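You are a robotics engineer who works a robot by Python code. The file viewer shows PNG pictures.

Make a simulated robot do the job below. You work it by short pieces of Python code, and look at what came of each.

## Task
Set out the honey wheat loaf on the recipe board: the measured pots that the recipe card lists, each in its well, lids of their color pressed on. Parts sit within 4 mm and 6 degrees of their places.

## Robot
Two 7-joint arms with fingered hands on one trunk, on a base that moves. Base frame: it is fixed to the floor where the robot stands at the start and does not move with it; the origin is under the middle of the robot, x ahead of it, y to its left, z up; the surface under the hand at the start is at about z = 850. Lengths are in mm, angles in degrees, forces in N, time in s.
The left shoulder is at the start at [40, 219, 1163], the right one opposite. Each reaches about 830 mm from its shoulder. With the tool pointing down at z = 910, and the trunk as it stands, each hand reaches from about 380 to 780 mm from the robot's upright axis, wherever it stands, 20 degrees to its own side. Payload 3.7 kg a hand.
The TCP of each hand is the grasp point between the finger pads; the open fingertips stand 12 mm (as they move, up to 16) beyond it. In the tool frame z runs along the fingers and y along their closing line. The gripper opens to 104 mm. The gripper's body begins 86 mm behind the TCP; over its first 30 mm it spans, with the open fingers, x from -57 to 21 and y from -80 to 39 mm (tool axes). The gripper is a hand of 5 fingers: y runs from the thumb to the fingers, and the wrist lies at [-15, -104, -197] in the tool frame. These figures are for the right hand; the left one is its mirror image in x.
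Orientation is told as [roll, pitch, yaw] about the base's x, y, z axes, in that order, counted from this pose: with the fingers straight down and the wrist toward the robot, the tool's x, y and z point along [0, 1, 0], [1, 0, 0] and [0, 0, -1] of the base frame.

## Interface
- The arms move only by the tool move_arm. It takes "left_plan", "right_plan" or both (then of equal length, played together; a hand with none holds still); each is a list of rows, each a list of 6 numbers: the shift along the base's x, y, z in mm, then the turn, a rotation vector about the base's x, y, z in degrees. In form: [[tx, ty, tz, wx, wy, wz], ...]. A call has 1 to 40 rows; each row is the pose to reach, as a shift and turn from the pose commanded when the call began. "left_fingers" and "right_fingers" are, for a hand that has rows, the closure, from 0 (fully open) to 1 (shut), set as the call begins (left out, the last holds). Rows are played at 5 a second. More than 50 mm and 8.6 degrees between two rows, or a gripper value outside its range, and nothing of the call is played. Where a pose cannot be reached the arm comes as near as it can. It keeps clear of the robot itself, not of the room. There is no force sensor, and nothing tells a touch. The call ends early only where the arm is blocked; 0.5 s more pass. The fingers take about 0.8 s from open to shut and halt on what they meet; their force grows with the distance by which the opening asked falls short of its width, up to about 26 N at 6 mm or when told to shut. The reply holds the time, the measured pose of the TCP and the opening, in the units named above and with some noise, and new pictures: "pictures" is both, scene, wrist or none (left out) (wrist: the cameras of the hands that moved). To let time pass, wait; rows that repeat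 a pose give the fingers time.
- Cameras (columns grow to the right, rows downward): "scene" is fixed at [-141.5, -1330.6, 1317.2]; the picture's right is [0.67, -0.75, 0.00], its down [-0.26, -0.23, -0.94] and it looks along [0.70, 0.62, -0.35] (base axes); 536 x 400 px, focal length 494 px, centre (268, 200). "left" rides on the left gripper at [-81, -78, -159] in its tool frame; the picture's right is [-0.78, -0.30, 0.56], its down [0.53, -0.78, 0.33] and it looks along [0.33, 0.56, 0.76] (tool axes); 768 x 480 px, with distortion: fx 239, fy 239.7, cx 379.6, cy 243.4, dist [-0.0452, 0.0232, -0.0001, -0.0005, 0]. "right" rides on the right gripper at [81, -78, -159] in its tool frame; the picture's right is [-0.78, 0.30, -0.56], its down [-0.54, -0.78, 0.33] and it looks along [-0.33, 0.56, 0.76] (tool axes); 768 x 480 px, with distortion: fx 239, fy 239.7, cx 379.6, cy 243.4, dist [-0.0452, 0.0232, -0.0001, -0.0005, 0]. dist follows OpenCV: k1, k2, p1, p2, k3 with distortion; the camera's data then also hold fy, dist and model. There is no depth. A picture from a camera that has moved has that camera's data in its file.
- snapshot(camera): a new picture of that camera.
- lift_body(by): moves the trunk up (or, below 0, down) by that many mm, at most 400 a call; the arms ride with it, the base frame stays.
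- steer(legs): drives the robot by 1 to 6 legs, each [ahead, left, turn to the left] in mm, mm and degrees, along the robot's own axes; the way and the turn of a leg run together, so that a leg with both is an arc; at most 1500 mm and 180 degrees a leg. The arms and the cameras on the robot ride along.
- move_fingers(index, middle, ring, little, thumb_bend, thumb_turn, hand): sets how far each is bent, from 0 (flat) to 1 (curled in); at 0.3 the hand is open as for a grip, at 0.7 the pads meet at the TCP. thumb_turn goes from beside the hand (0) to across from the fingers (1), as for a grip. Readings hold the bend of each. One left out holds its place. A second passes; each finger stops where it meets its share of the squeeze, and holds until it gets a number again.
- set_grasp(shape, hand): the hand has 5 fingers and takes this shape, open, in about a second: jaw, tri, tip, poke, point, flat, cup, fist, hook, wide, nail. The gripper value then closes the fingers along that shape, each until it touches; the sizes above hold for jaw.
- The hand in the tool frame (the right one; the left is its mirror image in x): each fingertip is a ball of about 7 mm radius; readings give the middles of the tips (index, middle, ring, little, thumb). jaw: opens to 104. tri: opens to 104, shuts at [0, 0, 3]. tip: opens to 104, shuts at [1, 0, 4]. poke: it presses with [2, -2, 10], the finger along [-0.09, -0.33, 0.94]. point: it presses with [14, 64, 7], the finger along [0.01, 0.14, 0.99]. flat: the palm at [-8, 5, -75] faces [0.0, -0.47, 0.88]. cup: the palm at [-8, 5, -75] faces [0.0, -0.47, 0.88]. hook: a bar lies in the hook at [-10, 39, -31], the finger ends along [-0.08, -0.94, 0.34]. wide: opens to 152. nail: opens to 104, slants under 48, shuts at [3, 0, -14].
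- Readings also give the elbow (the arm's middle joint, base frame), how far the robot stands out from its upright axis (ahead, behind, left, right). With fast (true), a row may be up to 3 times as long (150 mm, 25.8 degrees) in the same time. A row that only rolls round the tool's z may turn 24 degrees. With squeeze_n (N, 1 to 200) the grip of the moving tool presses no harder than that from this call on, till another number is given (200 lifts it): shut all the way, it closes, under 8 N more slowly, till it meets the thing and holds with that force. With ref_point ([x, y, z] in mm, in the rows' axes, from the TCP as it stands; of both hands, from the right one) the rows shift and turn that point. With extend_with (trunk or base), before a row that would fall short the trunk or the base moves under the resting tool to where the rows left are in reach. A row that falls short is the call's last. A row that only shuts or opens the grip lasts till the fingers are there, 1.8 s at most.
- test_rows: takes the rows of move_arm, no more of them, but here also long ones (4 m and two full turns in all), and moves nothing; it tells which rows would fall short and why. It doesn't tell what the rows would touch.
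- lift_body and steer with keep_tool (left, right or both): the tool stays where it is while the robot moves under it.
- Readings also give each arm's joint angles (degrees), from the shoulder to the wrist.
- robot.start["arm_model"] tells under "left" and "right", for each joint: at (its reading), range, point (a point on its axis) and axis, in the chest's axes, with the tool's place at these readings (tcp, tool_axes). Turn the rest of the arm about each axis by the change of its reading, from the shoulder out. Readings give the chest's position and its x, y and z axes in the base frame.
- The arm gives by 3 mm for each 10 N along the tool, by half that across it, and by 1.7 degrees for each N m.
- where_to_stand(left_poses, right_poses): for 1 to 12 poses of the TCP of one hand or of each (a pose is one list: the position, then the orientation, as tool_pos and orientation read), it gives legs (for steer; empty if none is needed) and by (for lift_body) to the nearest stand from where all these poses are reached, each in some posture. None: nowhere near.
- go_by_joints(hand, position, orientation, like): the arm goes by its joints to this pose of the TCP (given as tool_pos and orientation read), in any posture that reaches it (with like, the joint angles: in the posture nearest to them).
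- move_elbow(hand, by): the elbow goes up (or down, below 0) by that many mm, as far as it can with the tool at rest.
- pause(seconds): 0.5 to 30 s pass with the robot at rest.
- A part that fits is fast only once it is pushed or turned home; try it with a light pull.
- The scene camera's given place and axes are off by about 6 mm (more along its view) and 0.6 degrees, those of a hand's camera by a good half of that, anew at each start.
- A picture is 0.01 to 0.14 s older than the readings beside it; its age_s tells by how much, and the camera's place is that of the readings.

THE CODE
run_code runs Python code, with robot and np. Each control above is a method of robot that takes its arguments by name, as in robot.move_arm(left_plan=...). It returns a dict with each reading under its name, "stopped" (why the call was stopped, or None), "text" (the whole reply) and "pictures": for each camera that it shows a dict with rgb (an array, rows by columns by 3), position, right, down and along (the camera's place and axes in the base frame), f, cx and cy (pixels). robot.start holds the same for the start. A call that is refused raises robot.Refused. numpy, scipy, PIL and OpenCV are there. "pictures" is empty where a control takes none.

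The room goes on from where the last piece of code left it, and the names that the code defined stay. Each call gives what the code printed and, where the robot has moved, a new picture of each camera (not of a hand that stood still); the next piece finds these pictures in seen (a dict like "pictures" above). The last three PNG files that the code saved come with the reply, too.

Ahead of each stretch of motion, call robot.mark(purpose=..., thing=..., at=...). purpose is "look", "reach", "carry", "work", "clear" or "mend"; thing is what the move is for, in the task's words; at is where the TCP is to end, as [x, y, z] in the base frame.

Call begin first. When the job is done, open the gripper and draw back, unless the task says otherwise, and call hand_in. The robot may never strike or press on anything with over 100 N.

Request:
begin()

```text
The code runs in /workdir/runs/start0.
time_s: 0.0
left_tool_pos: [355.0, -59.9, 1130.7]
left_orientation: [0.1, 0.1, 0.0]
left_width: 103.6
left_shape: jaw
left_bend: [0.3, 0.3, 0.3, 0.3, 0.3, 0.97]
left_fingertips: [[-6.6, 58.1, 2.3], [10.9, 58.8, 4.2], [28.7, 60.3, -0.6], [42.7, 57.2, -19.2], [-0.3, -59.2, 2.2]]
left_joint angles: [111.6, 6.6, -75.0, 112.2, 80.2, -107.6, 102.1]
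left_elbow: [332.9, 234.7, 1286.5]
right_tool_pos: [357.9, -417.6, 1098.4]
right_orientation: [0.1, 0.1, 0.0]
right_width: 103.5
right_shape: jaw
right_bend: [0.3, 0.3, 0.3, 0.3, 0.3, 0.97]
right_fingertips: [[5.7, 57.9, 2.1], [-10.8, 59.2, 3.2], [-27.8, 59.2, 0.5], [-43.2, 56.3, -18.9], [-0.1, -58.9, 2.2]]
right_joint angles: [17.3, 69.5, 29.1, 122.9, 77.7, -107.0, 22.4]
right_elbow: [83.7, -519.5, 1072.7]
trunk travel left (down, up): [-400.0, 71.0]
robot x, y, heading: [0.8, -3.5, 0.0]
stands out: [434.0, 344.0, 301.0, 594.0]
chest position: [2.2, -2.3, 1162.5]
chest axes: [[1.0, 0.0, -0.0012], [0.0, 1.0, 0.0022], [0.0012, -0.0022, 1.0]]
at 0 s; pictures: scene, right, left
```

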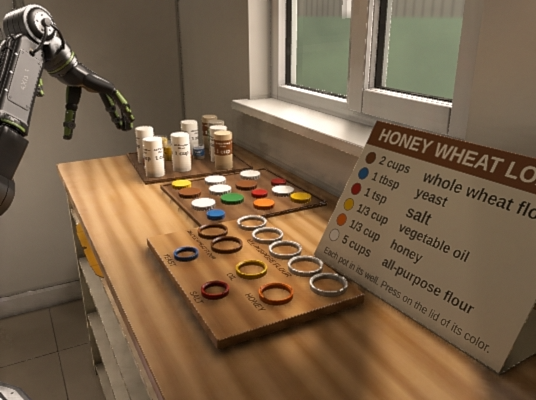

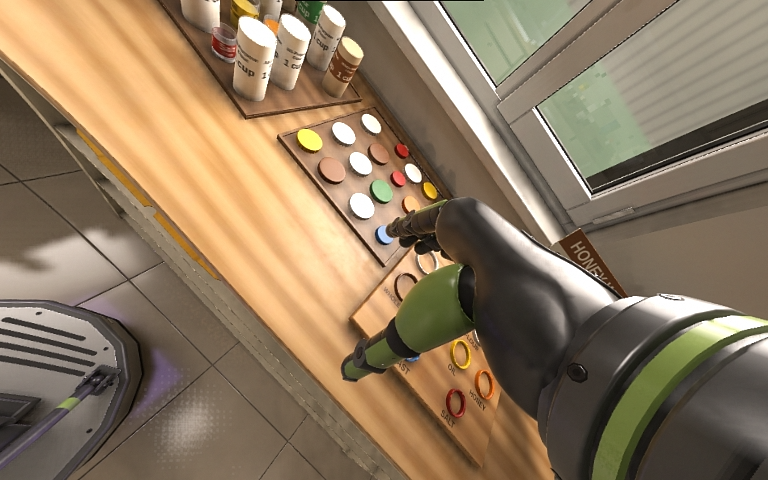

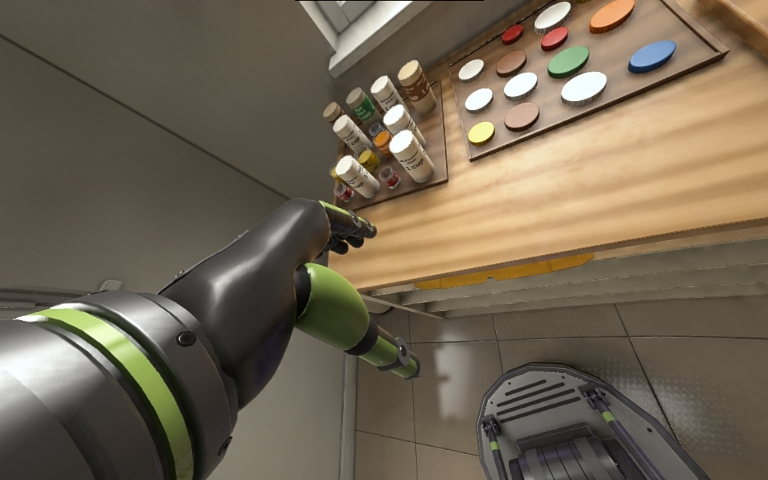

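```python
import numpy as np, cv2, json
from PIL import Image
S=robot.start
print(S.keys())
for k,v in S['pictures'].items():
    print(k,{a:(b if a!='rgb' else b.shape) for a,b in v.items()})
print(S['arm_model'])
def crop(pic,box,scale,name):
    im=pic['rgb'] if isinstance(pic,dict) else pic
    x0,y0,x1,y1=box
    c=cv2.resize(np.ascontiguousarray(im[y0:y1,x0:x1]),None,fx=scale,fy=scale,interpolation=cv2.INTER_CUBIC)
    Image.fromarray(c).save(name)
P0=S['pictures']
crop(P0['scene'],(0,0,536,400),2.5,'a.png')
crop(P0['right'],(150,0,450,260),4,'b.png')
crop(P0['left'],(300,30,480,230),6,'c.png')
```

```text
dict_keys(['stopped', 'text', 'time_s', 'left_tool_pos', 'left_orientation', 'left_width', 'left_shape', 'left_bend', 'left_fingertips', 'left_joint angles', 'left_elbow', 'right_tool_pos', 'right_orientation', 'right_width', 'right_shape', 'right_bend', 'right_fingertips', 'right_joint angles', 'right_elbow', 'trunk travel left (down, up)', 'robot x, y, heading', 'stands out', 'chest position', 'chest axes', 'pictures', 'arm_model'])
scene {'position': array([ -141.5, -1330.6,  1317.2]), 'right': array([ 0.6662, -0.7458,  0.    ]), 'down': array([-0.2593, -0.2316, -0.9376]), 'along': array([ 0.6993,  0.6246, -0.3477]), 'f': 493.8, 'cx': 268.0, 'cy': 200.0, 'age_s': 0.105, 'rgb': (400, 536, 3)}
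right {'position': array([ 280.4, -336.9, 1257.5]), 'right': array([ 0.2968, -0.7761,  0.5563]), 'down': array([-0.7773, -0.5348, -0.3315]), 'along': array([ 0.5549, -0.334 , -0.762 ]), 'f': 239.0, 'cx': 379.6, 'cy': 243.4, 'fy': 239.7, 'dist': array([-0.0452,  0.0232, -0.0001, -0.0005,  0.    ]), 'model': 'radial', 'age_s': 0.13, 'rgb': (480, 768, 3)}
left {'position': array([ 278.6, -140.8, 1289.3]), 'right': array([-0.2966, -0.7756, -0.5573]), 'down': array([-0.7774,  0.535 , -0.3308]), 'along': array([ 0.5547,  0.3351, -0.7616]), 'f': 239.0, 'cx': 379.6, 'cy': 243.4, 'fy': 239.7, 'dist': array([-0.0452,  0.0232, -0.0001, -0.0005,  0.    ]), 'model': 'radial', 'age_s': 0.131, 'rgb': (480, 768, 3)}
{'left': {'at': [111.59, 6.61, -75.04, 112.18, 80.24, -107.56, 102.07], 'range': [[-66.0, 170.0], [-23.0, 147.0], [-147.0, 147.0], [2.0, 144.0], [-164.0, 164.0], [-115.0, 115.0], [-172.0, 172.0]], 'point': [[38.6, 153.2, 0.3], [38.6, 221.7, 0.2], [126.4, 232.7, 35.0], [331.6, 239.3, 122.0], [316.8, 146.9, 142.6], [248.9, -38.7, 167.2], [282.0, -38.8, 123.3]], 'axis': [[0.0, -1.0, 0.0022], [-0.3691, 0.002, 0.9294], [-0.9232, -0.116, -0.3664], [0.3843, -0.2584, -0.8863], [0.341, 0.9319, -0.1238], [-0.7804, 0.2072, -0.59], [-0.6026, 0.0027, 0.798]], 'slides': [False, False, False, False, False, False, False], 'tcp': [353.5, -54.3, -29.9], 'tool_axes': [[0.0002, 1.0, -0.0033], [1.0, -0.0002, 0.001], [0.001, -0.0033, -1.0]]}, 'right': {'at': [17.3, 69.54, 29.1, 122.86, 77.66, -106.96, 22.41], 'range': [[-66.0, 170.0], [-23.0, 147.0], [-147.0, 147.0], [2.0, 144.0], [-164.0, 164.0], [-115.0, 115.0], [-172.0, 172.0]], 'point': [[38.6, -148.1, 1.0], [38.6, -216.6, 1.1], [48.5, -305.8, -30.5], [85.6, -517.4, -90.2], [144.6, -500.6, -16.5], [250.1, -427.5, 135.7], [283.2, -427.6, 91.8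]], 'axis': [[0.0, -1.0, 0.0022], [-0.9544, -0.0006, -0.2985], [0.1043, -0.9376, -0.3317], [-0.7085, -0.3041, 0.6368], [0.5296, 0.3672, 0.7646], [0.3041, -0.9237, 0.2329], [0.6029, -0.0026, -0.7978]], 'slides': [False, False, False, False, False, False, False], 'tcp': [354.8, -413.1, -61.5], 'tool_axes': [[0.0, 1.0, -0.0033], [1.0, 0.0, 0.0014], [0.0014, -0.0033, -1.0]]}}
at 0 s; pictures: a.png, b.png, c.png
```

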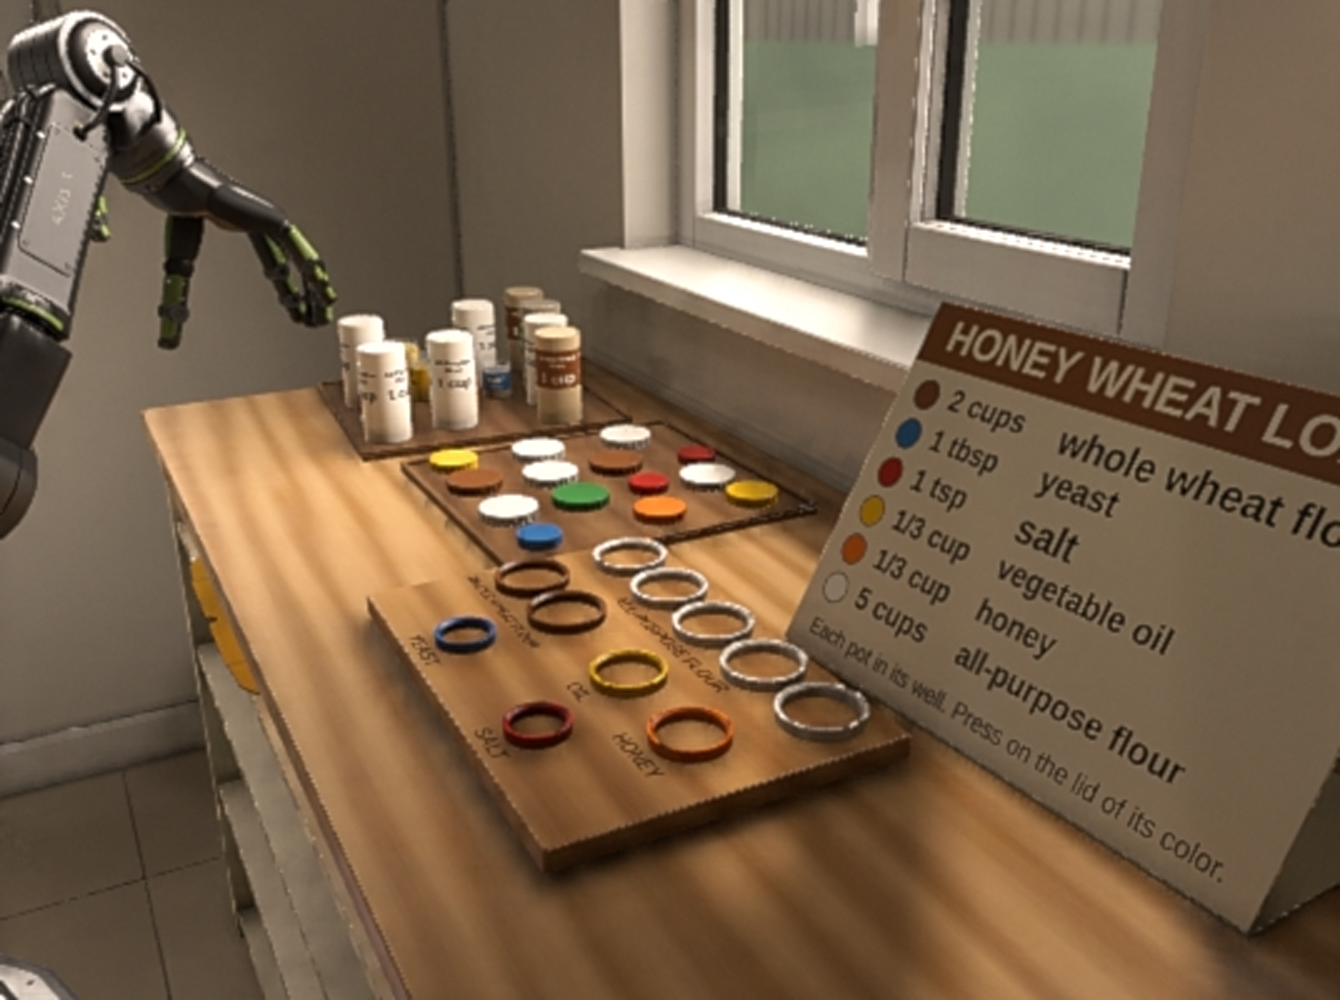

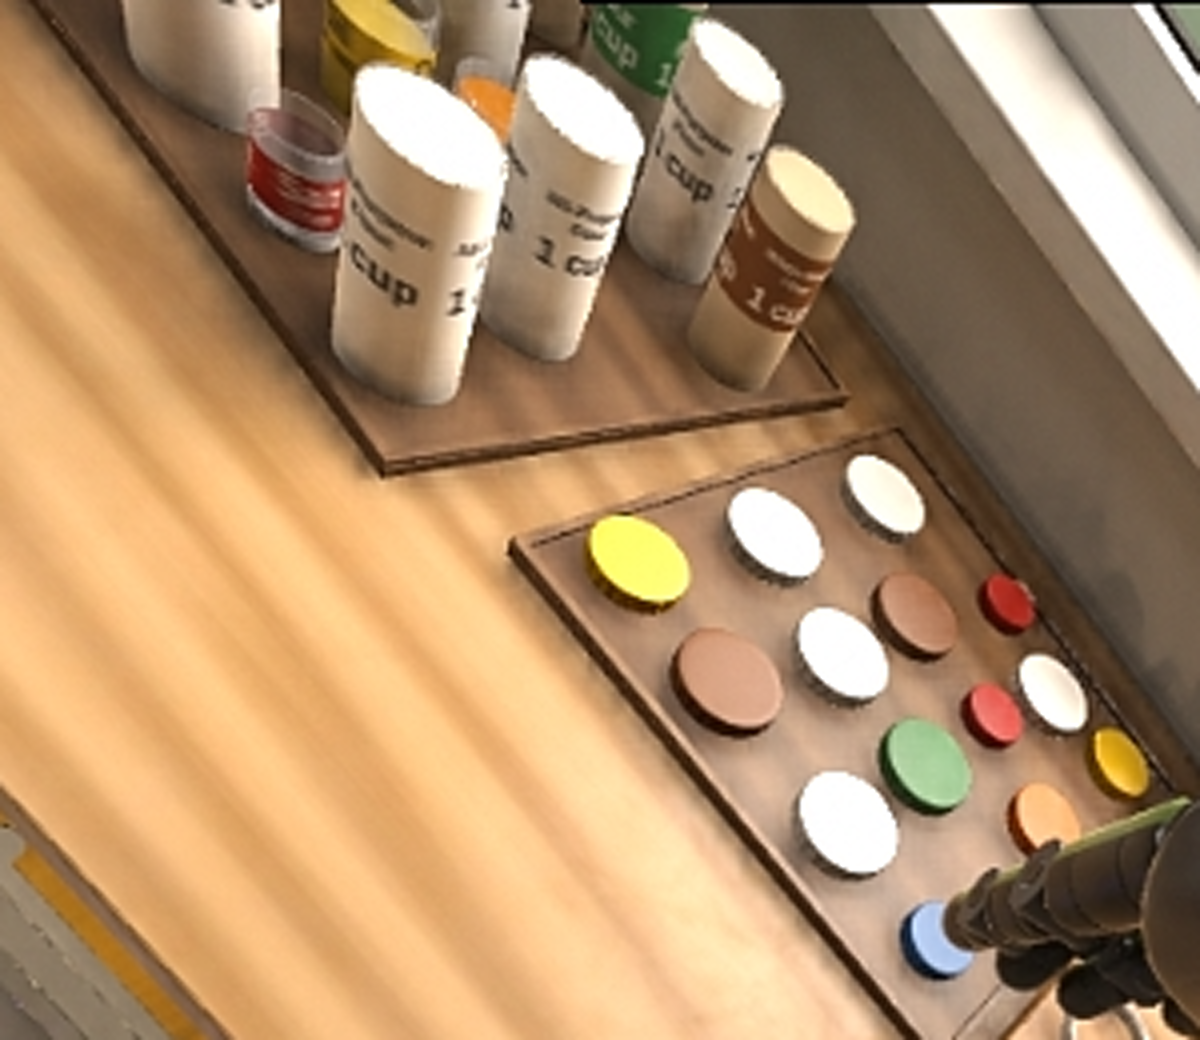

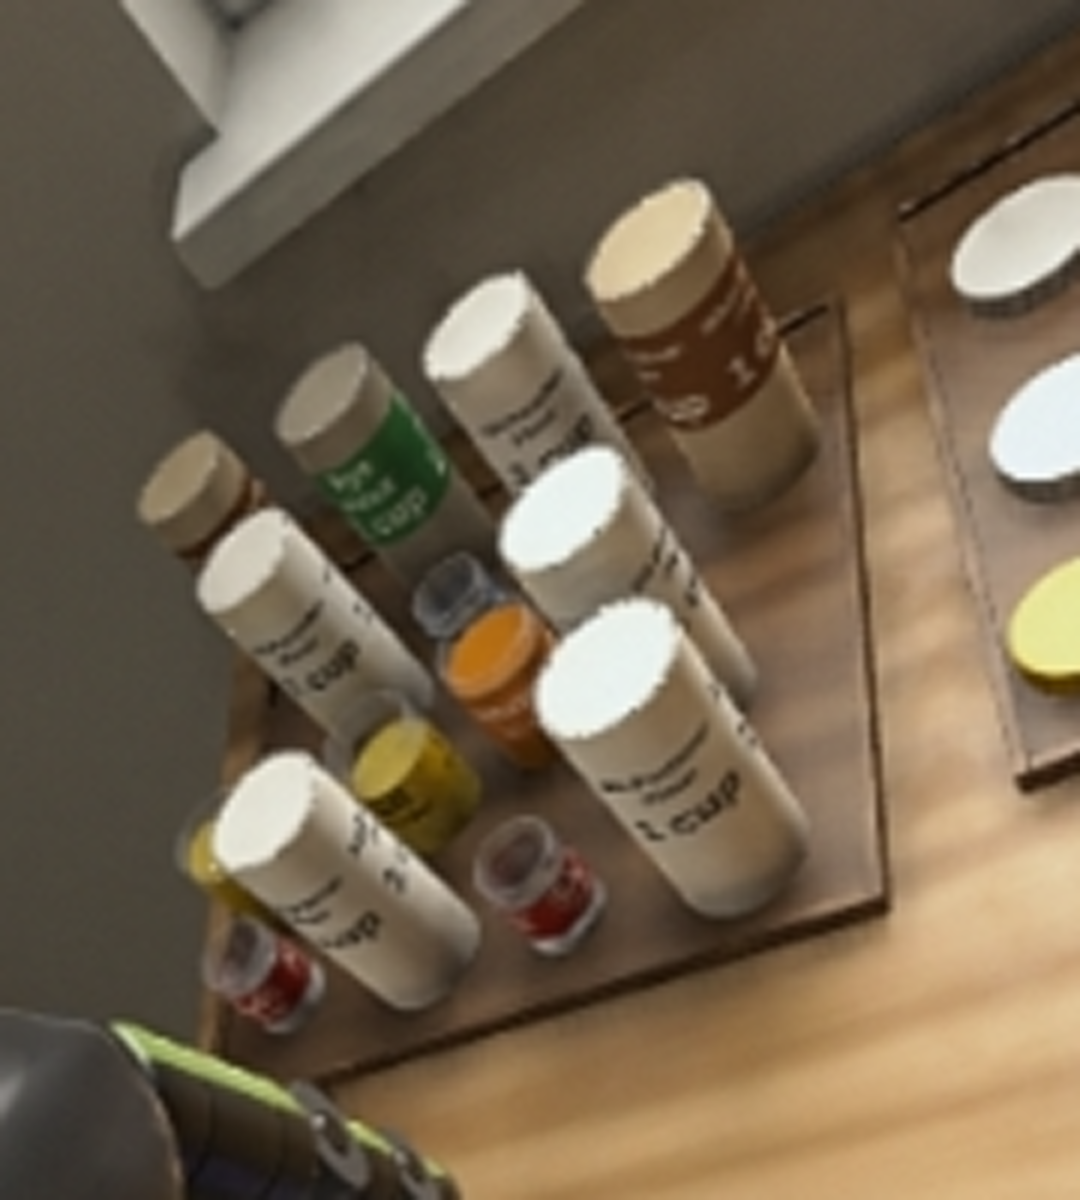

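```python
def Kof(p):
    return np.array([[p['f'],0,p['cx']],[0,p.get('fy',p['f']),p['cy']],[0,0,1.]]), np.array(p.get('dist',np.zeros(5)),float)
def Rof(p):
    R=np.array([p['right'],p['down'],p['along']],float)
    u,s,vt=np.linalg.svd(R); return u@vt
def proj(p,X):
    X=np.atleast_2d(np.array(X,float)); K,d=Kof(p)
    c=(X-p['position'])@Rof(p).T
    x=c[:,0]/c[:,2]; y=c[:,1]/c[:,2]; r2=x*x+y*y
    k=1+d[0]*r2+d[1]*r2*r2+d[4]*r2**3
    xd=x*k+2*d[2]*x*y+d[3]*(r2+2*x*x); yd=y*k+d[2]*(r2+2*y*y)+2*d[3]*x*y
    out=np.stack([K[0,0]*xd+K[0,2],K[1,1]*yd+K[1,2]],1)
    out[c[:,2]<=1]=-1e4
    return out
def ray(p,uv):
    K,d=Kof(p); uv=np.atleast_2d(np.array(uv,float))
    xd=(uv[:,0]-K[0,2])/K[0,0]; yd=(uv[:,1]-K[1,2])/K[1,1]
    x=xd.copy(); y=yd.copy()
    for i in range(60):
        r2=x*x+y*y; k=1+d[0]*r2+d[1]*r2*r2
        x=0.5*x+0.5*(xd-2*d[2]*x*y-d[3]*(r2+2*x*x))/k; y=0.5*y+0.5*(yd-d[2]*(r2+2*y*y)-2*d[3]*x*y)/k
    v=np.stack([x,y,np.ones_like(x)],1)@Rof(p)
    return v/np.linalg.norm(v,axis=1)[:,None]
def onz(p,uv,z):
    v=ray(p,uv); t=(z-p['position'][2])/v[:,2]
    return p['position']+v*t[:,None]
def tri(obs):
    A=np.zeros((3,3)); b=np.zeros(3)
    for p,uv in obs:
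        v=ray(p,uv)[0]; M=np.eye(3)-np.outer(v,v); A+=M; b+=M@p['position']
    X=np.linalg.solve(A,b)
    return X,[np.round(proj(p,X)[0]-np.array(uv),1) for p,uv in obs]
def ortho(p,z,xr,yr,s=2):
    # image: up = +x, left = +y
    xs=np.arange(xr[1],xr[0],-1/s); ys=np.arange(yr[1],yr[0],-1/s)
    Xg,Yg=np.meshgrid(xs,ys,indexing='ij')
    uv=proj(p,np.stack([Xg.ravel(),Yg.ravel(),np.full(Xg.size,z)],1)).reshape(Xg.shape+(2,)).astype(np.float32)
    return cv2.remap(p['rgb'],uv[...,0],uv[...,1],cv2.INTER_CUBIC)
def grid(im,xr,yr,s,step=50):
    im=im.copy()
    for x in range(int(np.ceil(xr[0]/step))*step,int(xr[1])+1,step):
        r=int((xr[1]-x)*s); cv2.line(im,(0,r),(12,r),(0,255,255),1); cv2.putText(im,str(x),(14,r+4),0,0.4,(0,255,255),1)
    for y in range(int(np.ceil(yr[0]/step))*step,int(yr[1])+1,step):
        c=int((yr[1]-y)*s); cv2.line(im,(c,0),(c,12),(0,255,255),1); cv2.putText(im,str(y),(c-15,25),0,0.4,(0,255,255),1)
    return im
def save(im,n): Image.fromarray(im).save(n)
xr=(350,1000); yr=(-1000,400)
for k,n in zip(['scene','right','left'],'abc'):
    save(grid(ortho(P0[k],855,xr,yr,1),xr,yr,1),n+'.png')
```

```text
at 0 s; pictures: a.png, b.png, c.png
```

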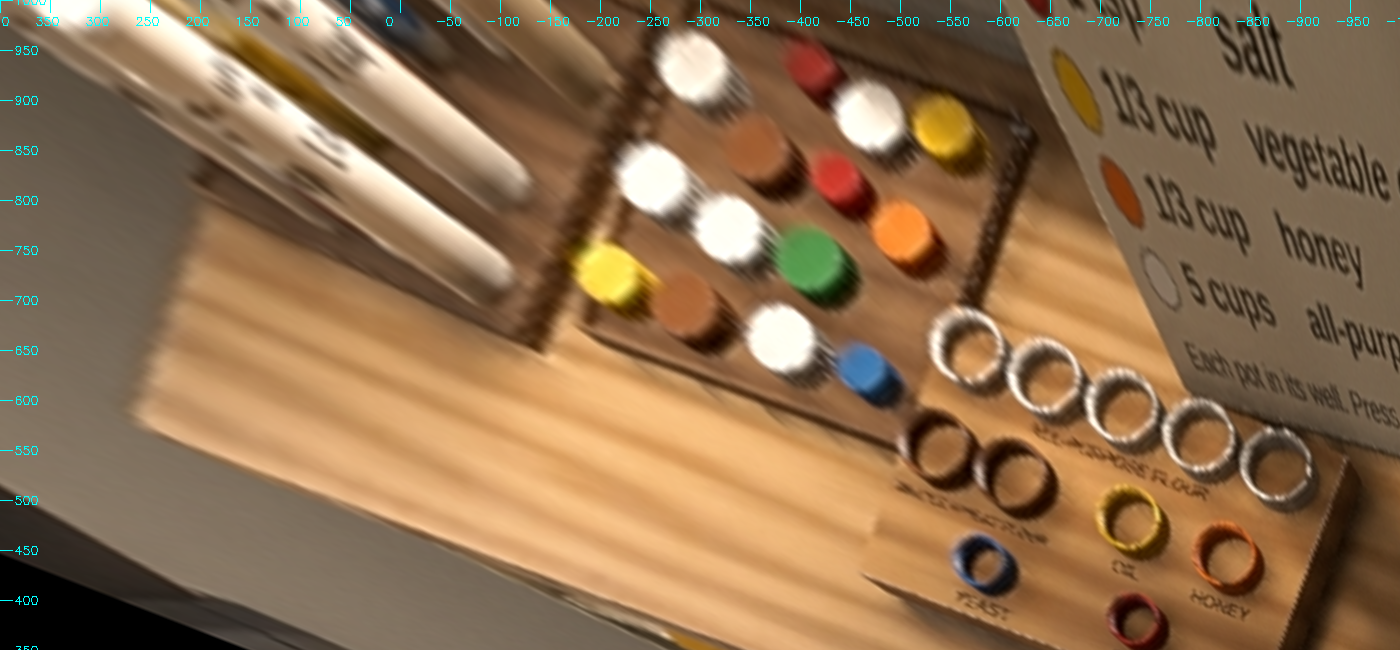

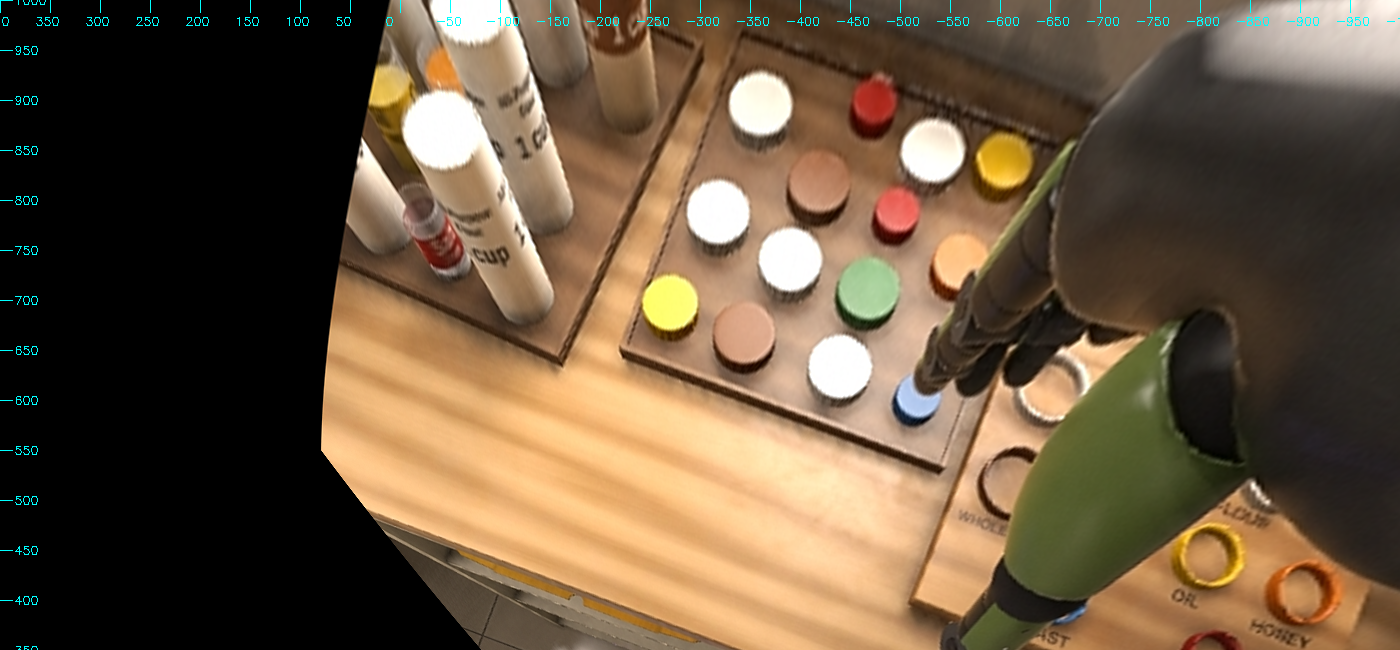

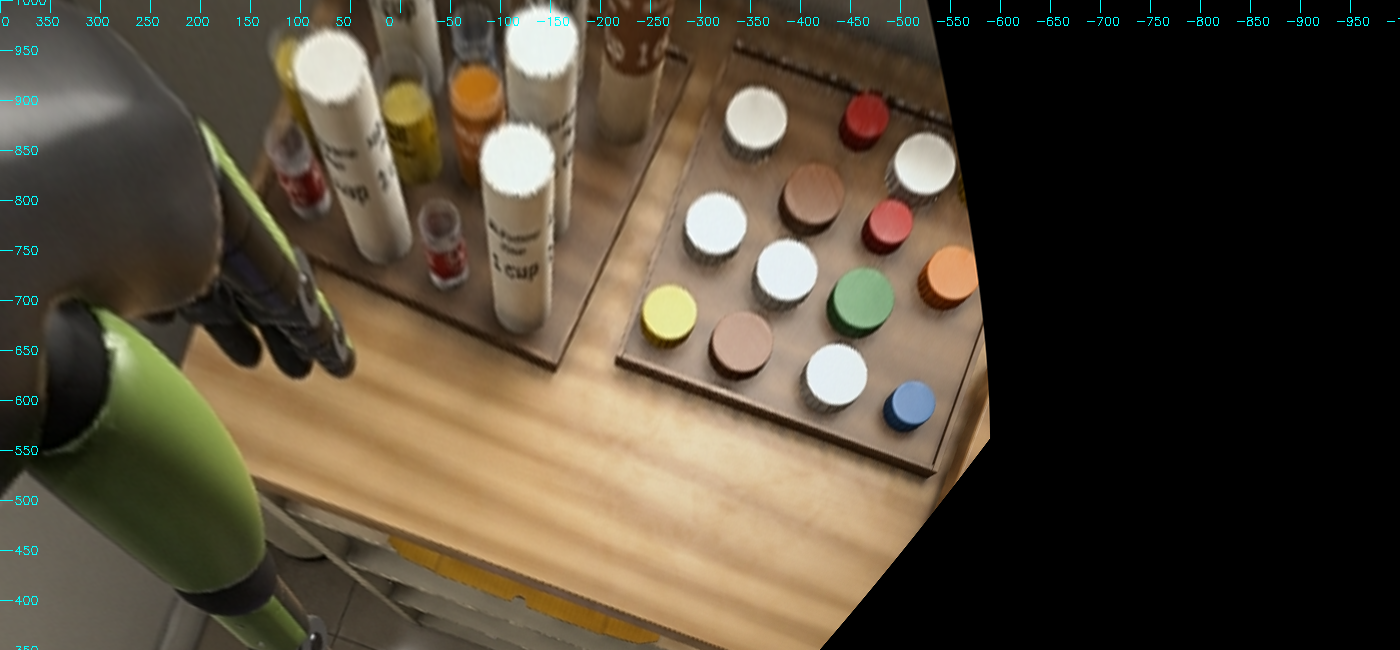

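```python
from scipy.optimize import least_squares
from scipy.spatial.transform import Rotation as Rot
from scipy.ndimage import map_coordinates, gaussian_filter1d
def avgsnap(cam,n=6):
    ps=[robot.snapshot(camera=cam)['pictures'][cam] for i in range(n)]
    p=dict(ps[-1]); p['rgb']=np.clip(np.mean([q['rgb'].astype(float) for q in ps],0)+.5,0,255).astype(np.uint8)
    for k in ['position','right','down','along']: p[k]=np.mean([q[k] for q in ps],0)
    return p,ps
A0={}
for c in ['scene','left','right']:
    A0[c],ps=avgsnap(c,6)
    print(c,[np.round(q['position'],1) for q in ps[:3]],np.std(ps[0]['rgb'].astype(float)-ps[1]['rgb']))
print(robot.snapshot(camera='scene')['text'])
def samp(p,uv):
    im=p['rgb'].astype(float)
    sh=uv.shape[:-1]; u=uv.reshape(-1,2)
    return np.stack([map_coordinates(im[...,c],[u[:,1],u[:,0]],order=1,mode='nearest') for c in range(3)],-1).reshape(sh+(3,))
def circ(c,r,n=48,a=None):
    if a is None: a=np.linspace(0,2*np.pi,n,endpoint=False)
    return np.stack([c[0]+r*np.cos(a),c[1]+r*np.sin(a),np.full(len(a),c[2])],1)
def edgepts(p,c,r,w=7,n=48):
    a=np.linspace(0,2*np.pi,n,endpoint=False); rs=np.arange(r-w,r+w+.01,0.25)
    X=np.stack([c[0]+np.outer(np.cos(a),rs),c[1]+np.outer(np.sin(a),rs),np.full((n,len(rs)),c[2])],-1)
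    uv=proj(p,X.reshape(-1,3)).reshape(n,len(rs),2)
    col=samp(p,uv); g=np.linalg.norm(gaussian_filter1d(col,4,axis=1,order=1),axis=2)
    i=g[:,3:-3].argmax(1)+3
    return uv[np.arange(n),i],g[np.arange(n),i]
def fitc(p,c,r,it=3,w=7):
    c=np.array(c,float)
    for k in range(it):
        uv,g=edgepts(p,c,r,w if k==0 else max(4,w-2))
        X=onz(p,uv,c[2])
        f=lambda q:(np.hypot(X[:,0]-q[0],X[:,1]-q[1])-q[2])
        s=least_squares(f,[c[0],c[1],r],loss='cauchy',f_scale=0.7)
        c[:2]=s.x[:2]; r=s.x[2]
    return c,r,np.median(abs(s.fun))
lid0={ # (col,row) in the ortho pictures: scene,right,left
'Y1':[(608,274),(670,303),(670,313),27],'B1':[(684,304),(744,333),(742,342),31],'W1':[(782,339),(840,367),(836,375),31],'BL':[(862,368),(918,397),(910,404),23],
'W2':[(654,179),(718,211),(716,224),31],'W3':[(729,229),(790,259),(786,270),31],'G':[(810,261),(868,289),(862,299),31],'O':[(902,231),(960,262),(950,274),28],
'B2':[(757,149),(818,181),(813,195),31],'R1':[(838,178),(896,210),(889,222),23],'W4':[(692,66),(761,102),(756,118),31],'R2':[(811,64),(874,101),(867,115),23],'W5':[(869,116),(933,150),(925,163),31],'Y2':[(942,124),(1004,159),None,28]}
lobs={}
for k,v in lid0.items():
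    obs=[]; 
    for cam,cr in zip(['scene','right','left'],v[:3]):
        if cr is None: continue
        c,r,e=fitc(A0[cam],[1000-cr[1],400-cr[0],855],v[3]*(1.08 if cam=='scene' else 1))
        obs.append((cam,proj(A0[cam],c)[0],r,e))
    lobs[k]=obs
    X,res=tri([(A0[o[0]],o[1]) for o in obs])
    print(k,X.round(1),res,[round(o[2]*(A0[o[0]]['position'][2]-X[2])/(A0[o[0]]['position'][2]-855),1) for o in obs],[round(o[3],2) for o in obs])
```

```text
scene [array([ -141.5, -1330.6,  1317.2]), array([ -141.5, -1330.6,  1317.2]), array([ -141.5, -1330.6,  1317.2])] 1.089931286822438
left [array([ 278.6, -140.8, 1289.3]), array([ 278.6, -140.8, 1289.3]), array([ 278.6, -140.8, 1289.3])] 1.1131437963792337
right [array([ 280.4, -336.9, 1257.5]), array([ 280.4, -336.9, 1257.5]), array([ 280.4, -336.9, 1257.5])] 2.6636532745568875
taken
Y1 [ 676.3 -269.1  875.7] [array([-0.8,  1.8]), array([-1.8, -1.3]), array([ 0.6, -3.7])] [np.float64(27.4), np.float64(26.2), np.float64(25.4)] [np.float64(0.77), np.float64(0.28), np.float64(0.26)]
B1 [ 648.6 -339.4  874.9] [array([-0.9,  1.8]), array([-1.5, -1. ]), array([ 0.8, -4.1])] [np.float64(30.4), np.float64(29.5), np.float64(28.3)] [np.float64(1.16), np.float64(0.52), np.float64(0.29)]
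W1 [ 616.6 -430.5  875. ] [array([-1.,  2.]), array([-1.5, -1.2]), array([ 1.9, -5. ])] [np.float64(31.7), np.float64(29.9), np.float64(28.9)] [np.float64(0.88), np.float64(0.24), np.float64(0.24)]
BL [ 589.5 -505.3  874.6] [array([-1.2,  2.2]), array([-1.2, -1.4]), array([ 3.9, -6.5])] [np.float64(22.5), np.float64(20.1), np.float64(20.3)] [np.float64(0.62), np.float64(0.49), np.float64(0.23)]
W2 [ 763.2 -314.4  875.6] [array([-0.9,  2.3]), array([-1.4, -1.4]), array([ 0.5, -4.2])] [np.float64(32.6), np.float64(30.1), np.float64(28.9)] [np.float64(1.2), np.float64(0.45), np.float64(0.26)]
W3 [ 718.1 -383.   875.1] [array([-0.9,  2.1]), array([-1.5, -1.2]), array([ 1. , -4.6])] [np.float64(31.4), np.float64(29.9), np.float64(29.0)] [np.float64(0.71), np.float64(0.31), np.float64(0.23)]
G [ 690.9 -457.7  874.7] [array([-0.9,  2.1]), array([-1.4, -1.2]), array([ 2. , -5.3])] [np.float64(29.6), np.float64(28.8), np.float64(28.3)] [np.float64(0.92), np.float64(0.48), np.float64(0.26)]
O [ 716.1 -545.6  874.7] [array([-1. ,  2.4]), array([-1.3, -1.1]), array([ 3.2, -7.1])] [np.float64(27.0), np.float64(26.2), np.float64(25.2)] [np.float64(0.86), np.float64(0.69), np.float64(0.27)]
B2 [ 792.8 -410.5  874.9] [array([-0.9,  2.4]), array([-1.3, -1.4]), array([ 1.1, -4.9])] [np.float64(31.3), np.float64(28.6), np.float64(28.3)] [np.float64(1.33), np.float64(0.68), np.float64(0.46)]
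R1 [ 765.8 -484.5  874.8] [array([-0.9,  2.3]), array([-1.3, -1.2]), array([ 1.9, -5.7])] [np.float64(22.4), np.float64(20.6), np.float64(20.2)] [np.float64(1.32), np.float64(0.61), np.float64(0.28)]
W4 [ 865.4 -354.3  876. ] [array([-0.8,  2.5]), array([-1.3, -1.4]), array([ 0.5, -4.5])] [np.float64(31.8), np.float64(29.8), np.float64(29.0)] [np.float64(1.25), np.float64(0.48), np.float64(0.3)]
R2 [ 869.  -462.6  875. ] [array([-0.9,  2.6]), array([-1.2, -1.4]), array([ 1.3, -5.5])] [np.float64(22.1), np.float64(20.5), np.float64(20.2)] [np.float64(0.7), np.float64(0.55), np.float64(0.26)]
W5 [ 822.1 -518.2  875.2] [array([-0.9,  2.6]), array([-1.2, -1.3]), array([ 2. , -6.2])] [np.float64(31.5), np.float64(30.0), np.float64(29.0)] [np.float64(0.84), np.float64(0.61), np.float64(0.24)]
Y2 [ 810.9 -590.1  880.2] [array([-0.7,  1.2]), array([ 1. , -0.8])] [np.float64(27.6), np.float64(25.7)] [np.float64(1.01), np.float64(0.53)]
at 0 s; pictures: none, as the robot has not moved
```

```python
xr=(-100,700); yr=(-600,400)
ims=[]
for z in [0,200]:
    ims.append(np.hstack([grid(ortho(A0[k],z,xr,yr,.7),xr,yr,.7,100) for k in ['left','right']]))
save(np.vstack(ims),'a.png')
xr=(250,750); yr=(-1050,-450)
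save(np.hstack([grid(ortho(A0[k],880,xr,yr,1.3),xr,yr,1.3) for k in ['scene','right']]),'b.png')
crop(A0['scene'],(110,100,270,200),8,'c.png')
```

```text
at 0 s; pictures: a.png, b.png, c.png
```

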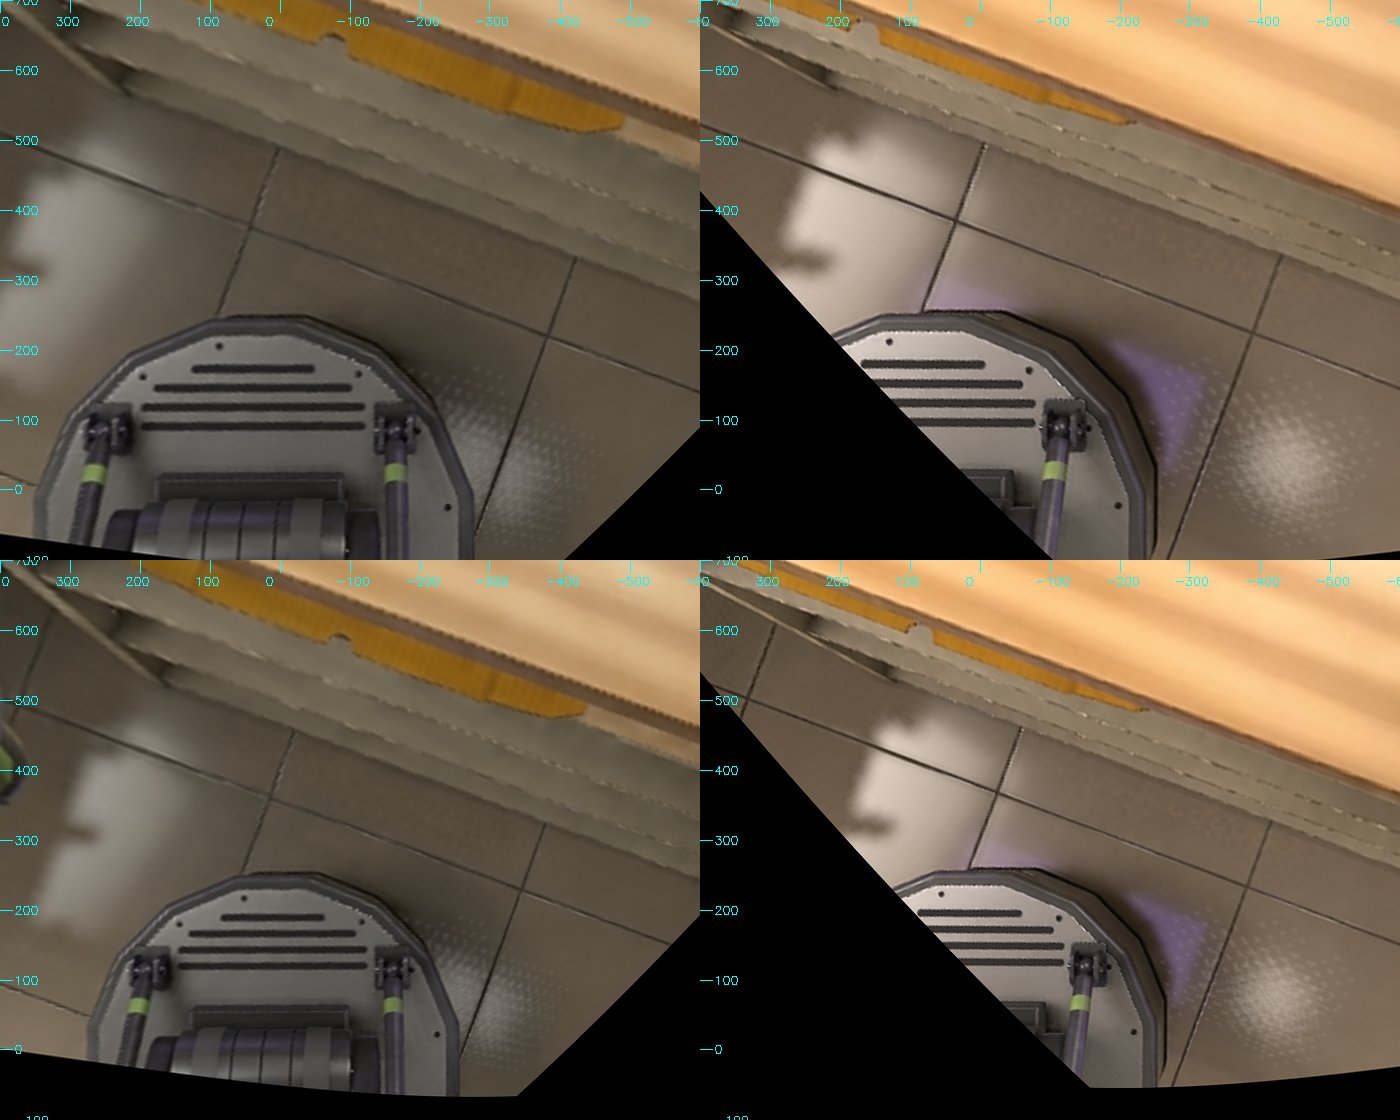

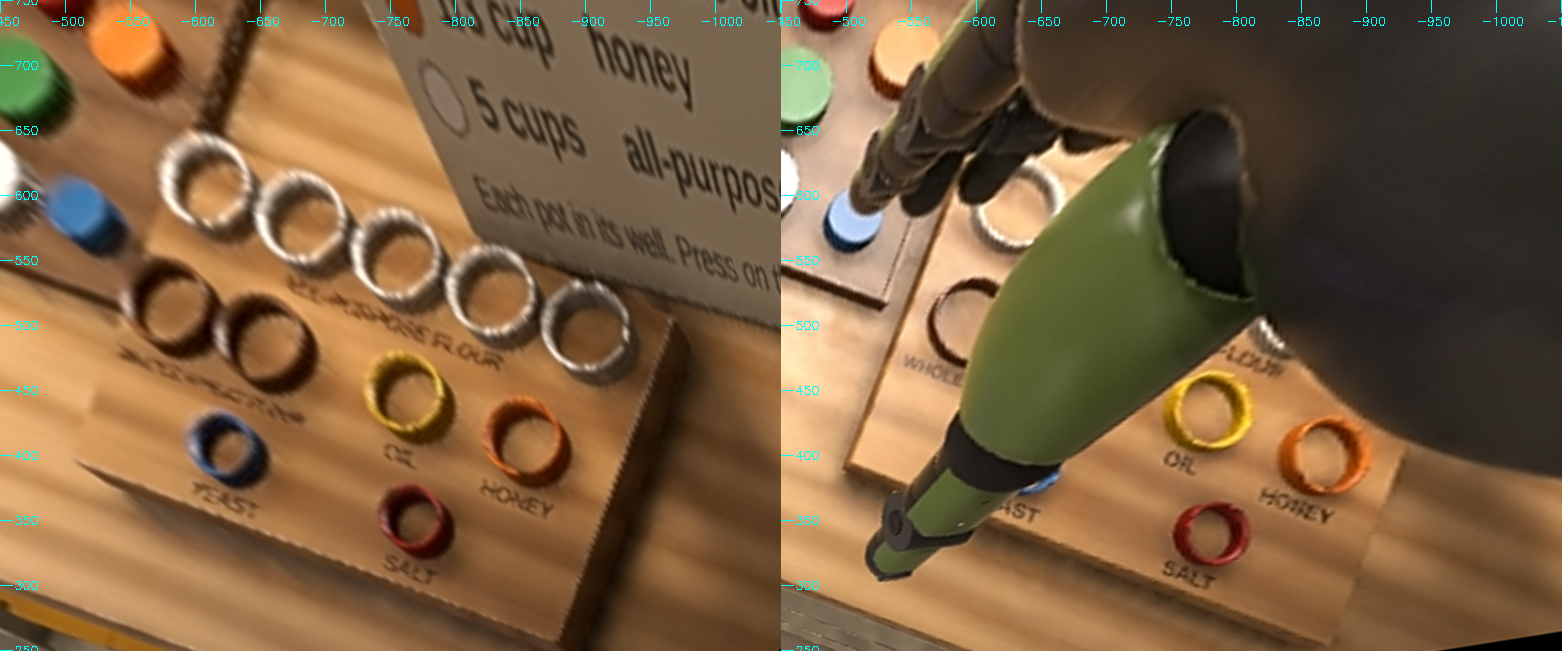

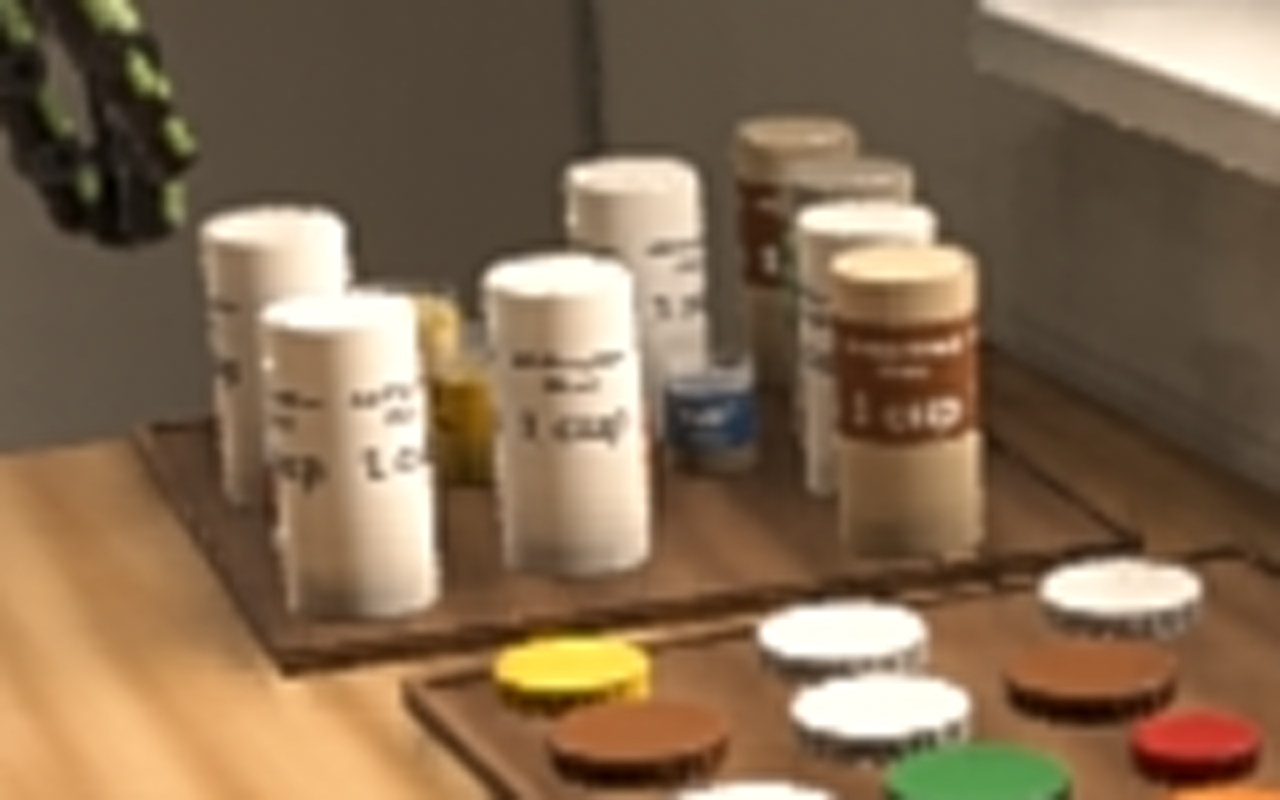

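```python
pot0={'A':[(151.8,138.6),(256.6,30.1),(400.9,140.9)],'B':[(143.8,128.1),None,(343.9,164.6)],'C':[(179.4,133.8),(295.1,26.6),(393.4,114.1)],'D':[(188.7,121.3),None,(340.1,122.9)],
'E':[(217.8,126.8),(333.6,16.6),(378.8,83.7)],'F':[(222.6,132.3),(351.6,47.1),(407.9,69.6)],'G':[(215.6,121.3),None,(352.9,95.2)],'H':[(208.9,116.1),None,(329.6,109.2)]}
CAMS=['scene','right','left']
OBS={}
for k,o in lobs.items(): OBS['lid'+k]=[(c,uv,0.3) for c,uv,_,_ in o]
for k,o in pot0.items(): OBS['pot'+k]=[(c,np.array(uv),0.6) for c,uv in zip(CAMS,o) if uv is not None]
def fromortho(cam,col,row,z,xr,yr,s): return proj(A0[cam],[xr[1]-row/s,yr[1]-col/s,z])[0]
fx=((-100,700),(-600,400),.7)
OBS['fl1']=[('left',fromortho('left',250,228,0,*fx),.6),('right',fromortho('right',956-700,220,0,*fx),.6)]
OBS['fl2']=[('left',fromortho('left',548,335,0,*fx),.6),('right',fromortho('right',1253-700,333,0,*fx),.6)]
OBS['sc1']=[('left',fromortho('left',219,346,0,*fx),.4),('right',fromortho('right',890-700,342,0,*fx),.4)]
OBS['sc2']=[('left',fromortho('left',359,374,0,*fx),.4),('right',fromortho('right',1029-700,370,0,*fx),.4)]
OBS['sc3']=[('left',fromortho('left',448,507,0,*fx),.4),('right',fromortho('right',1118-700,506,0,*fx),.4)]
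fw=((250,750),(-1050,-450),1.3)
for k,a,b in [('oil',(405,390),(1208,408)),('honey',(524,437),(1327,455)),('salt',(413,518),(1213,534)),('w1',(205,177),(1019,205))]:
    OBS['well'+k]=[('scene',fromortho('scene',*a,880,*fw),.7),('right',fromortho('right',b[0]-780,b[1],880,*fw),.7)]
def adj(p,d):
    q=dict(p); R=Rof(p); dR=Rot.from_rotvec(np.radians(d[3:6])).as_matrix()
    q['position']=p['position']+d[:3]@R
    Rn=dR.T@R; q['right'],q['down'],q['along']=Rn
    return q
keys=list(OBS); X0=np.array([tri([(A0[c],uv) for c,uv,_ in OBS[k]])[0] for k in keys])
def resid(x):
    cams={c:adj(A0[c],x[6*i:6*i+6]) for i,c in enumerate(CAMS)}; X=x[18:].reshape(-1,3); r=[]
    for k,Xi in zip(keys,X):
        for c,uv,s in OBS[k]: r+=list((proj(cams[c],Xi)[0]-uv)/s)
        if k[:2]=='fl': r.append(Xi[2]/1)
    for pre in ['lid','pot','well']:
        z=np.array([Xi[2] for k,Xi in zip(keys,X) if k.startswith(pre)]); r+=list((z-z.mean())/.5)
    r+=list(x[:6]/[6,6,10,.6,.6,.6])+list(x[6:12]/[3.5,3.5,5,.35,.35,.35])+list(x[12:18]/[3.5,3.5,5,.35,.35,.35])
    return np.array(r)
s=least_squares(resid,np.r_[np.zeros(18),X0.ravel()],loss='soft_l1')
print(s.x[:18].reshape(3,6).round(2),s.cost,np.abs(s.fun).max())
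TH=np.radians(-19.8); Uv=np.array([np.cos(TH),np.sin(TH),0]); Vv=np.array([-np.sin(TH),np.cos(TH),0])
def uvz(X): X=np.array(X,float); return np.stack([X@Uv,X@Vv,X[...,2]],-1)
def xyz(u,v,z): return u*Uv+v*Vv+np.array([0,0,z])
W0={k:X for k,X in zip(keys,s.x[18:].reshape(-1,3))}
for k,X in W0.items(): print(k,X.round(1),uvz(X).round(0))
D0={c:s.x[6*i:6*i+6] for i,c in enumerate(CAMS)}
C0={c:adj(A0[c],D0[c]) for c in CAMS}
```

```text
[[ 0.15  0.34 -1.71 -0.44  0.01  0.34]
 [-1.31  0.72  2.08  0.17 -0.15 -0.13]
 [-0.94 -0.96 -1.78  0.4   0.16 -0.04]] 11.897648361572635 1.7278948389803381
lidY1 [ 678.7 -270.3  870.9] [730. -24. 871.]
lidB1 [ 650.3 -341.1  870.8] [ 727. -101.  871.]
lidW1 [ 617.9 -432.7  871. ] [ 728. -198.  871.]
lidBL [ 590.4 -507.8  871. ] [ 728. -278.  871.]
lidW2 [ 765.8 -315.8  870.9] [827. -38. 871.]
lidW3 [ 720.1 -384.8  870.9] [ 808. -118.  871.]
lidG [ 692.5 -459.9  870.9] [ 807. -198.  871.]
lidO [ 717.5 -548.3  871. ] [ 861. -273.  871.]
lidB2 [ 795.  -412.4  870.8] [ 888. -119.  871.]
lidR1 [ 767.7 -486.8  870.9] [ 887. -198.  871.]
lidW4 [ 868.6 -355.9  871.1] [938. -41. 871.]
lidR2 [ 871.5 -464.7  870.9] [ 977. -142.  871.]
lidW5 [ 824.3 -520.7  871.1] [ 952. -211.  871.]
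lidY2 [ 815.6 -589.3  870.8] [ 967. -278.  871.]
potA [ 694.1 -125.6  972.9] [696. 117. 973.]
potB [762.1   9.8 972.8] [714. 267. 973.]
potC [ 782.  -145.2  972.9] [785. 128. 973.]
potD [921.4 -21.8 972.8] [874. 292. 973.]
potE [ 926.  -160.8  972.7] [926. 162. 973.]
potF [ 881.3 -229.4  972.7] [907.  83. 973.]
potG [984.  -88.6 972.8] [956. 250. 973.]
potH [1026.3   -7.7  972.8] [968. 340. 973.]
fl1 [383.1  35.6  -0. ] [348. 163.  -0.]
fl2 [ 225.2 -388.9    0. ] [ 344. -290.    0.]
sc1 [223.9  39.5 242.7] [197. 113. 243.]
sc2 [ 192.7 -123.3  253.5] [223. -51. 254.]
sc3 [  38.5 -224.9  252.1] [ 112. -199.  252.]
welloil [ 436.7 -773.2  881.2] [ 673. -580.  881.]
wellhoney [ 401.2 -863.2  881.2] [ 670. -676.  881.]
wellsalt [ 340.9 -777.7  881.1] [ 584. -616.  881.]
wellw1 [ 591.3 -628.7  881.3] [ 769. -391.  881.]
at 0 s; pictures: none, as the robot has not moved
```

```python
def T(**kw):
    X,res=tri([(C0[c],uv) for c,uv in kw.items()]); return uvz(X).round(1),res
def fc(x,y,box,sc): return (box[0]+(x+.5)/sc-.5,box[1]+(y+.5)/sc-.5)
bl=((300,30),6); br=((150,0),4); bs=((110,100),8); bs2=((0,0),2.5)
print('sill far front top',T(scene=fc(581,252,*bs2),left=fc(175,240,*bl)))
print('sill far front bot',T(scene=fc(581,273,*bs2),left=fc(208,290,*bl)))
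print('pot tray corner top',T(scene=fc(283,660,*bs),left=fc(887,900,*bl),right=fc(385,465,*br)))
print('pot tray corner bot',T(scene=fc(283,677,*bs),left=fc(885,915,*bl),right=fc(385,478,*br)))
print('lid tray corner top',T(scene=fc(405,685,*bs),left=fc(1020,777,*bl),right=fc(512,540,*br)))
print('salt1 rim',T(left=fc(515,855,*bl),right=fc(297,137,*br)))
print('yeast rim',T(left=fc(450,592,*bl),scene=fc(712,362,*bs)))
print('honey fill',T(left=fc(492,645,*bl),right=fc(500,112,*br)))
for n,uv,z in [('card bl',(787,637),851),('card br',(1250,932),851),('board fl',(368,600),871),('board fr',(545,855),871),('board br',(908,738),871),('counter',(143,410),851),('counter',(400,1000),851)]:
    print(n,uvz(onz(C0['scene'],fc(*uv,*bs2),z)[0]).round(0))
def orthoC(p,z,ur,vr,s=2):
    us=np.arange(ur[1],ur[0],-1/s); vs=np.arange(vr[1],vr[0],-1/s)
    Ug,Vg=np.meshgrid(us,vs,indexing='ij')
    X=Ug[...,None]*Uv+Vg[...,None]*Vv+np.array([0,0,z])
    uv=proj(p,X.reshape(-1,3)).reshape(Ug.shape+(2,)).astype(np.float32)
    return grid(cv2.remap(p['rgb'],uv[...,0],uv[...,1],cv2.INTER_CUBIC),ur,vr,s)
save(np.hstack([orthoC(C0['left'],z,(620,1050),(30,450),1.8) for z in (858,900)]),'a.png')
save(orthoC(C0['scene'],881,(520,900),(-780,-320),2.5),'b.png')
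def lookat(p,X,fov=20,n=700,up=(0,0,1)):
    a=np.array(X,float)-p['position']; a/=np.linalg.norm(a); r=np.cross(a,up); r/=np.linalg.norm(r); d=np.cross(a,r)
    f=n/2/np.tan(np.radians(fov/2)); g=(np.arange(n)-n/2)/f
    gx,gy=np.meshgrid(g,g); D=a+gx[...,None]*r+gy[...,None]*d
    uv=proj(p,p['position']+D.reshape(-1,3)*500).reshape(n,n,2).astype(np.float32)
    q=dict(position=p['position'],right=r,down=d,along=a,f=f,cx=n/2,cy=n/2,rgb=cv2.remap(p['rgb'],uv[...,0],uv[...,1],cv2.INTER_CUBIC))
    return q
save(np.hstack([lookat(C0['left'],xyz(760,270,890),24)['rgb'],lookat(C0['right'],xyz(720,190,890),16)['rgb']]),'c.png')
```

```text
sill far front top (array([1040.8,  296.6, 1028.7]), [array([-0.,  0.]), array([-0., -0.])])
sill far front bot (array([1042.3,  300.6, 1000.3]), [array([ 0.1, -0.5]), array([0.4, 0.6])])
pot tray corner top (array([650.7,  64.1, 859.8]), [array([ 0.1, -0.1]), array([-0.1, -0.1]), array([-0.1,  0.4])])
pot tray corner bot (array([651.1,  66.1, 851.8]), [array([0.3, 0.1]), array([ 0.5, -0.5]), array([-1.2, -0.7])])
lid tray corner top (array([679.5,  10.4, 861.3]), [array([ 0. , -0.1]), array([-0.2, -0. ]), array([0. , 0.3])])
salt1 rim (array([703.7, 195.4, 901.4]), [array([0.5, 0.9]), array([ 0.8, -1.1])])
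yeast rim (array([880.3, 226.9, 903.2]), [array([-0.3, -0.6]), array([-0.2,  0.4])])
honey fill (array([809.2, 194.9, 916.2]), [array([0.2, 0.4]), array([ 0.3, -0.5])])
card bl [ 834. -546.  851.]
card br [ 860. -967.  851.]
board fl [ 542. -349.  871.]
board fr [ 536. -741.  871.]
board br [ 801. -742.  871.]
counter [453. 424. 851.]
counter [ 433. -790.  851.]
at 0 s; pictures: a.png, b.png, c.png
```

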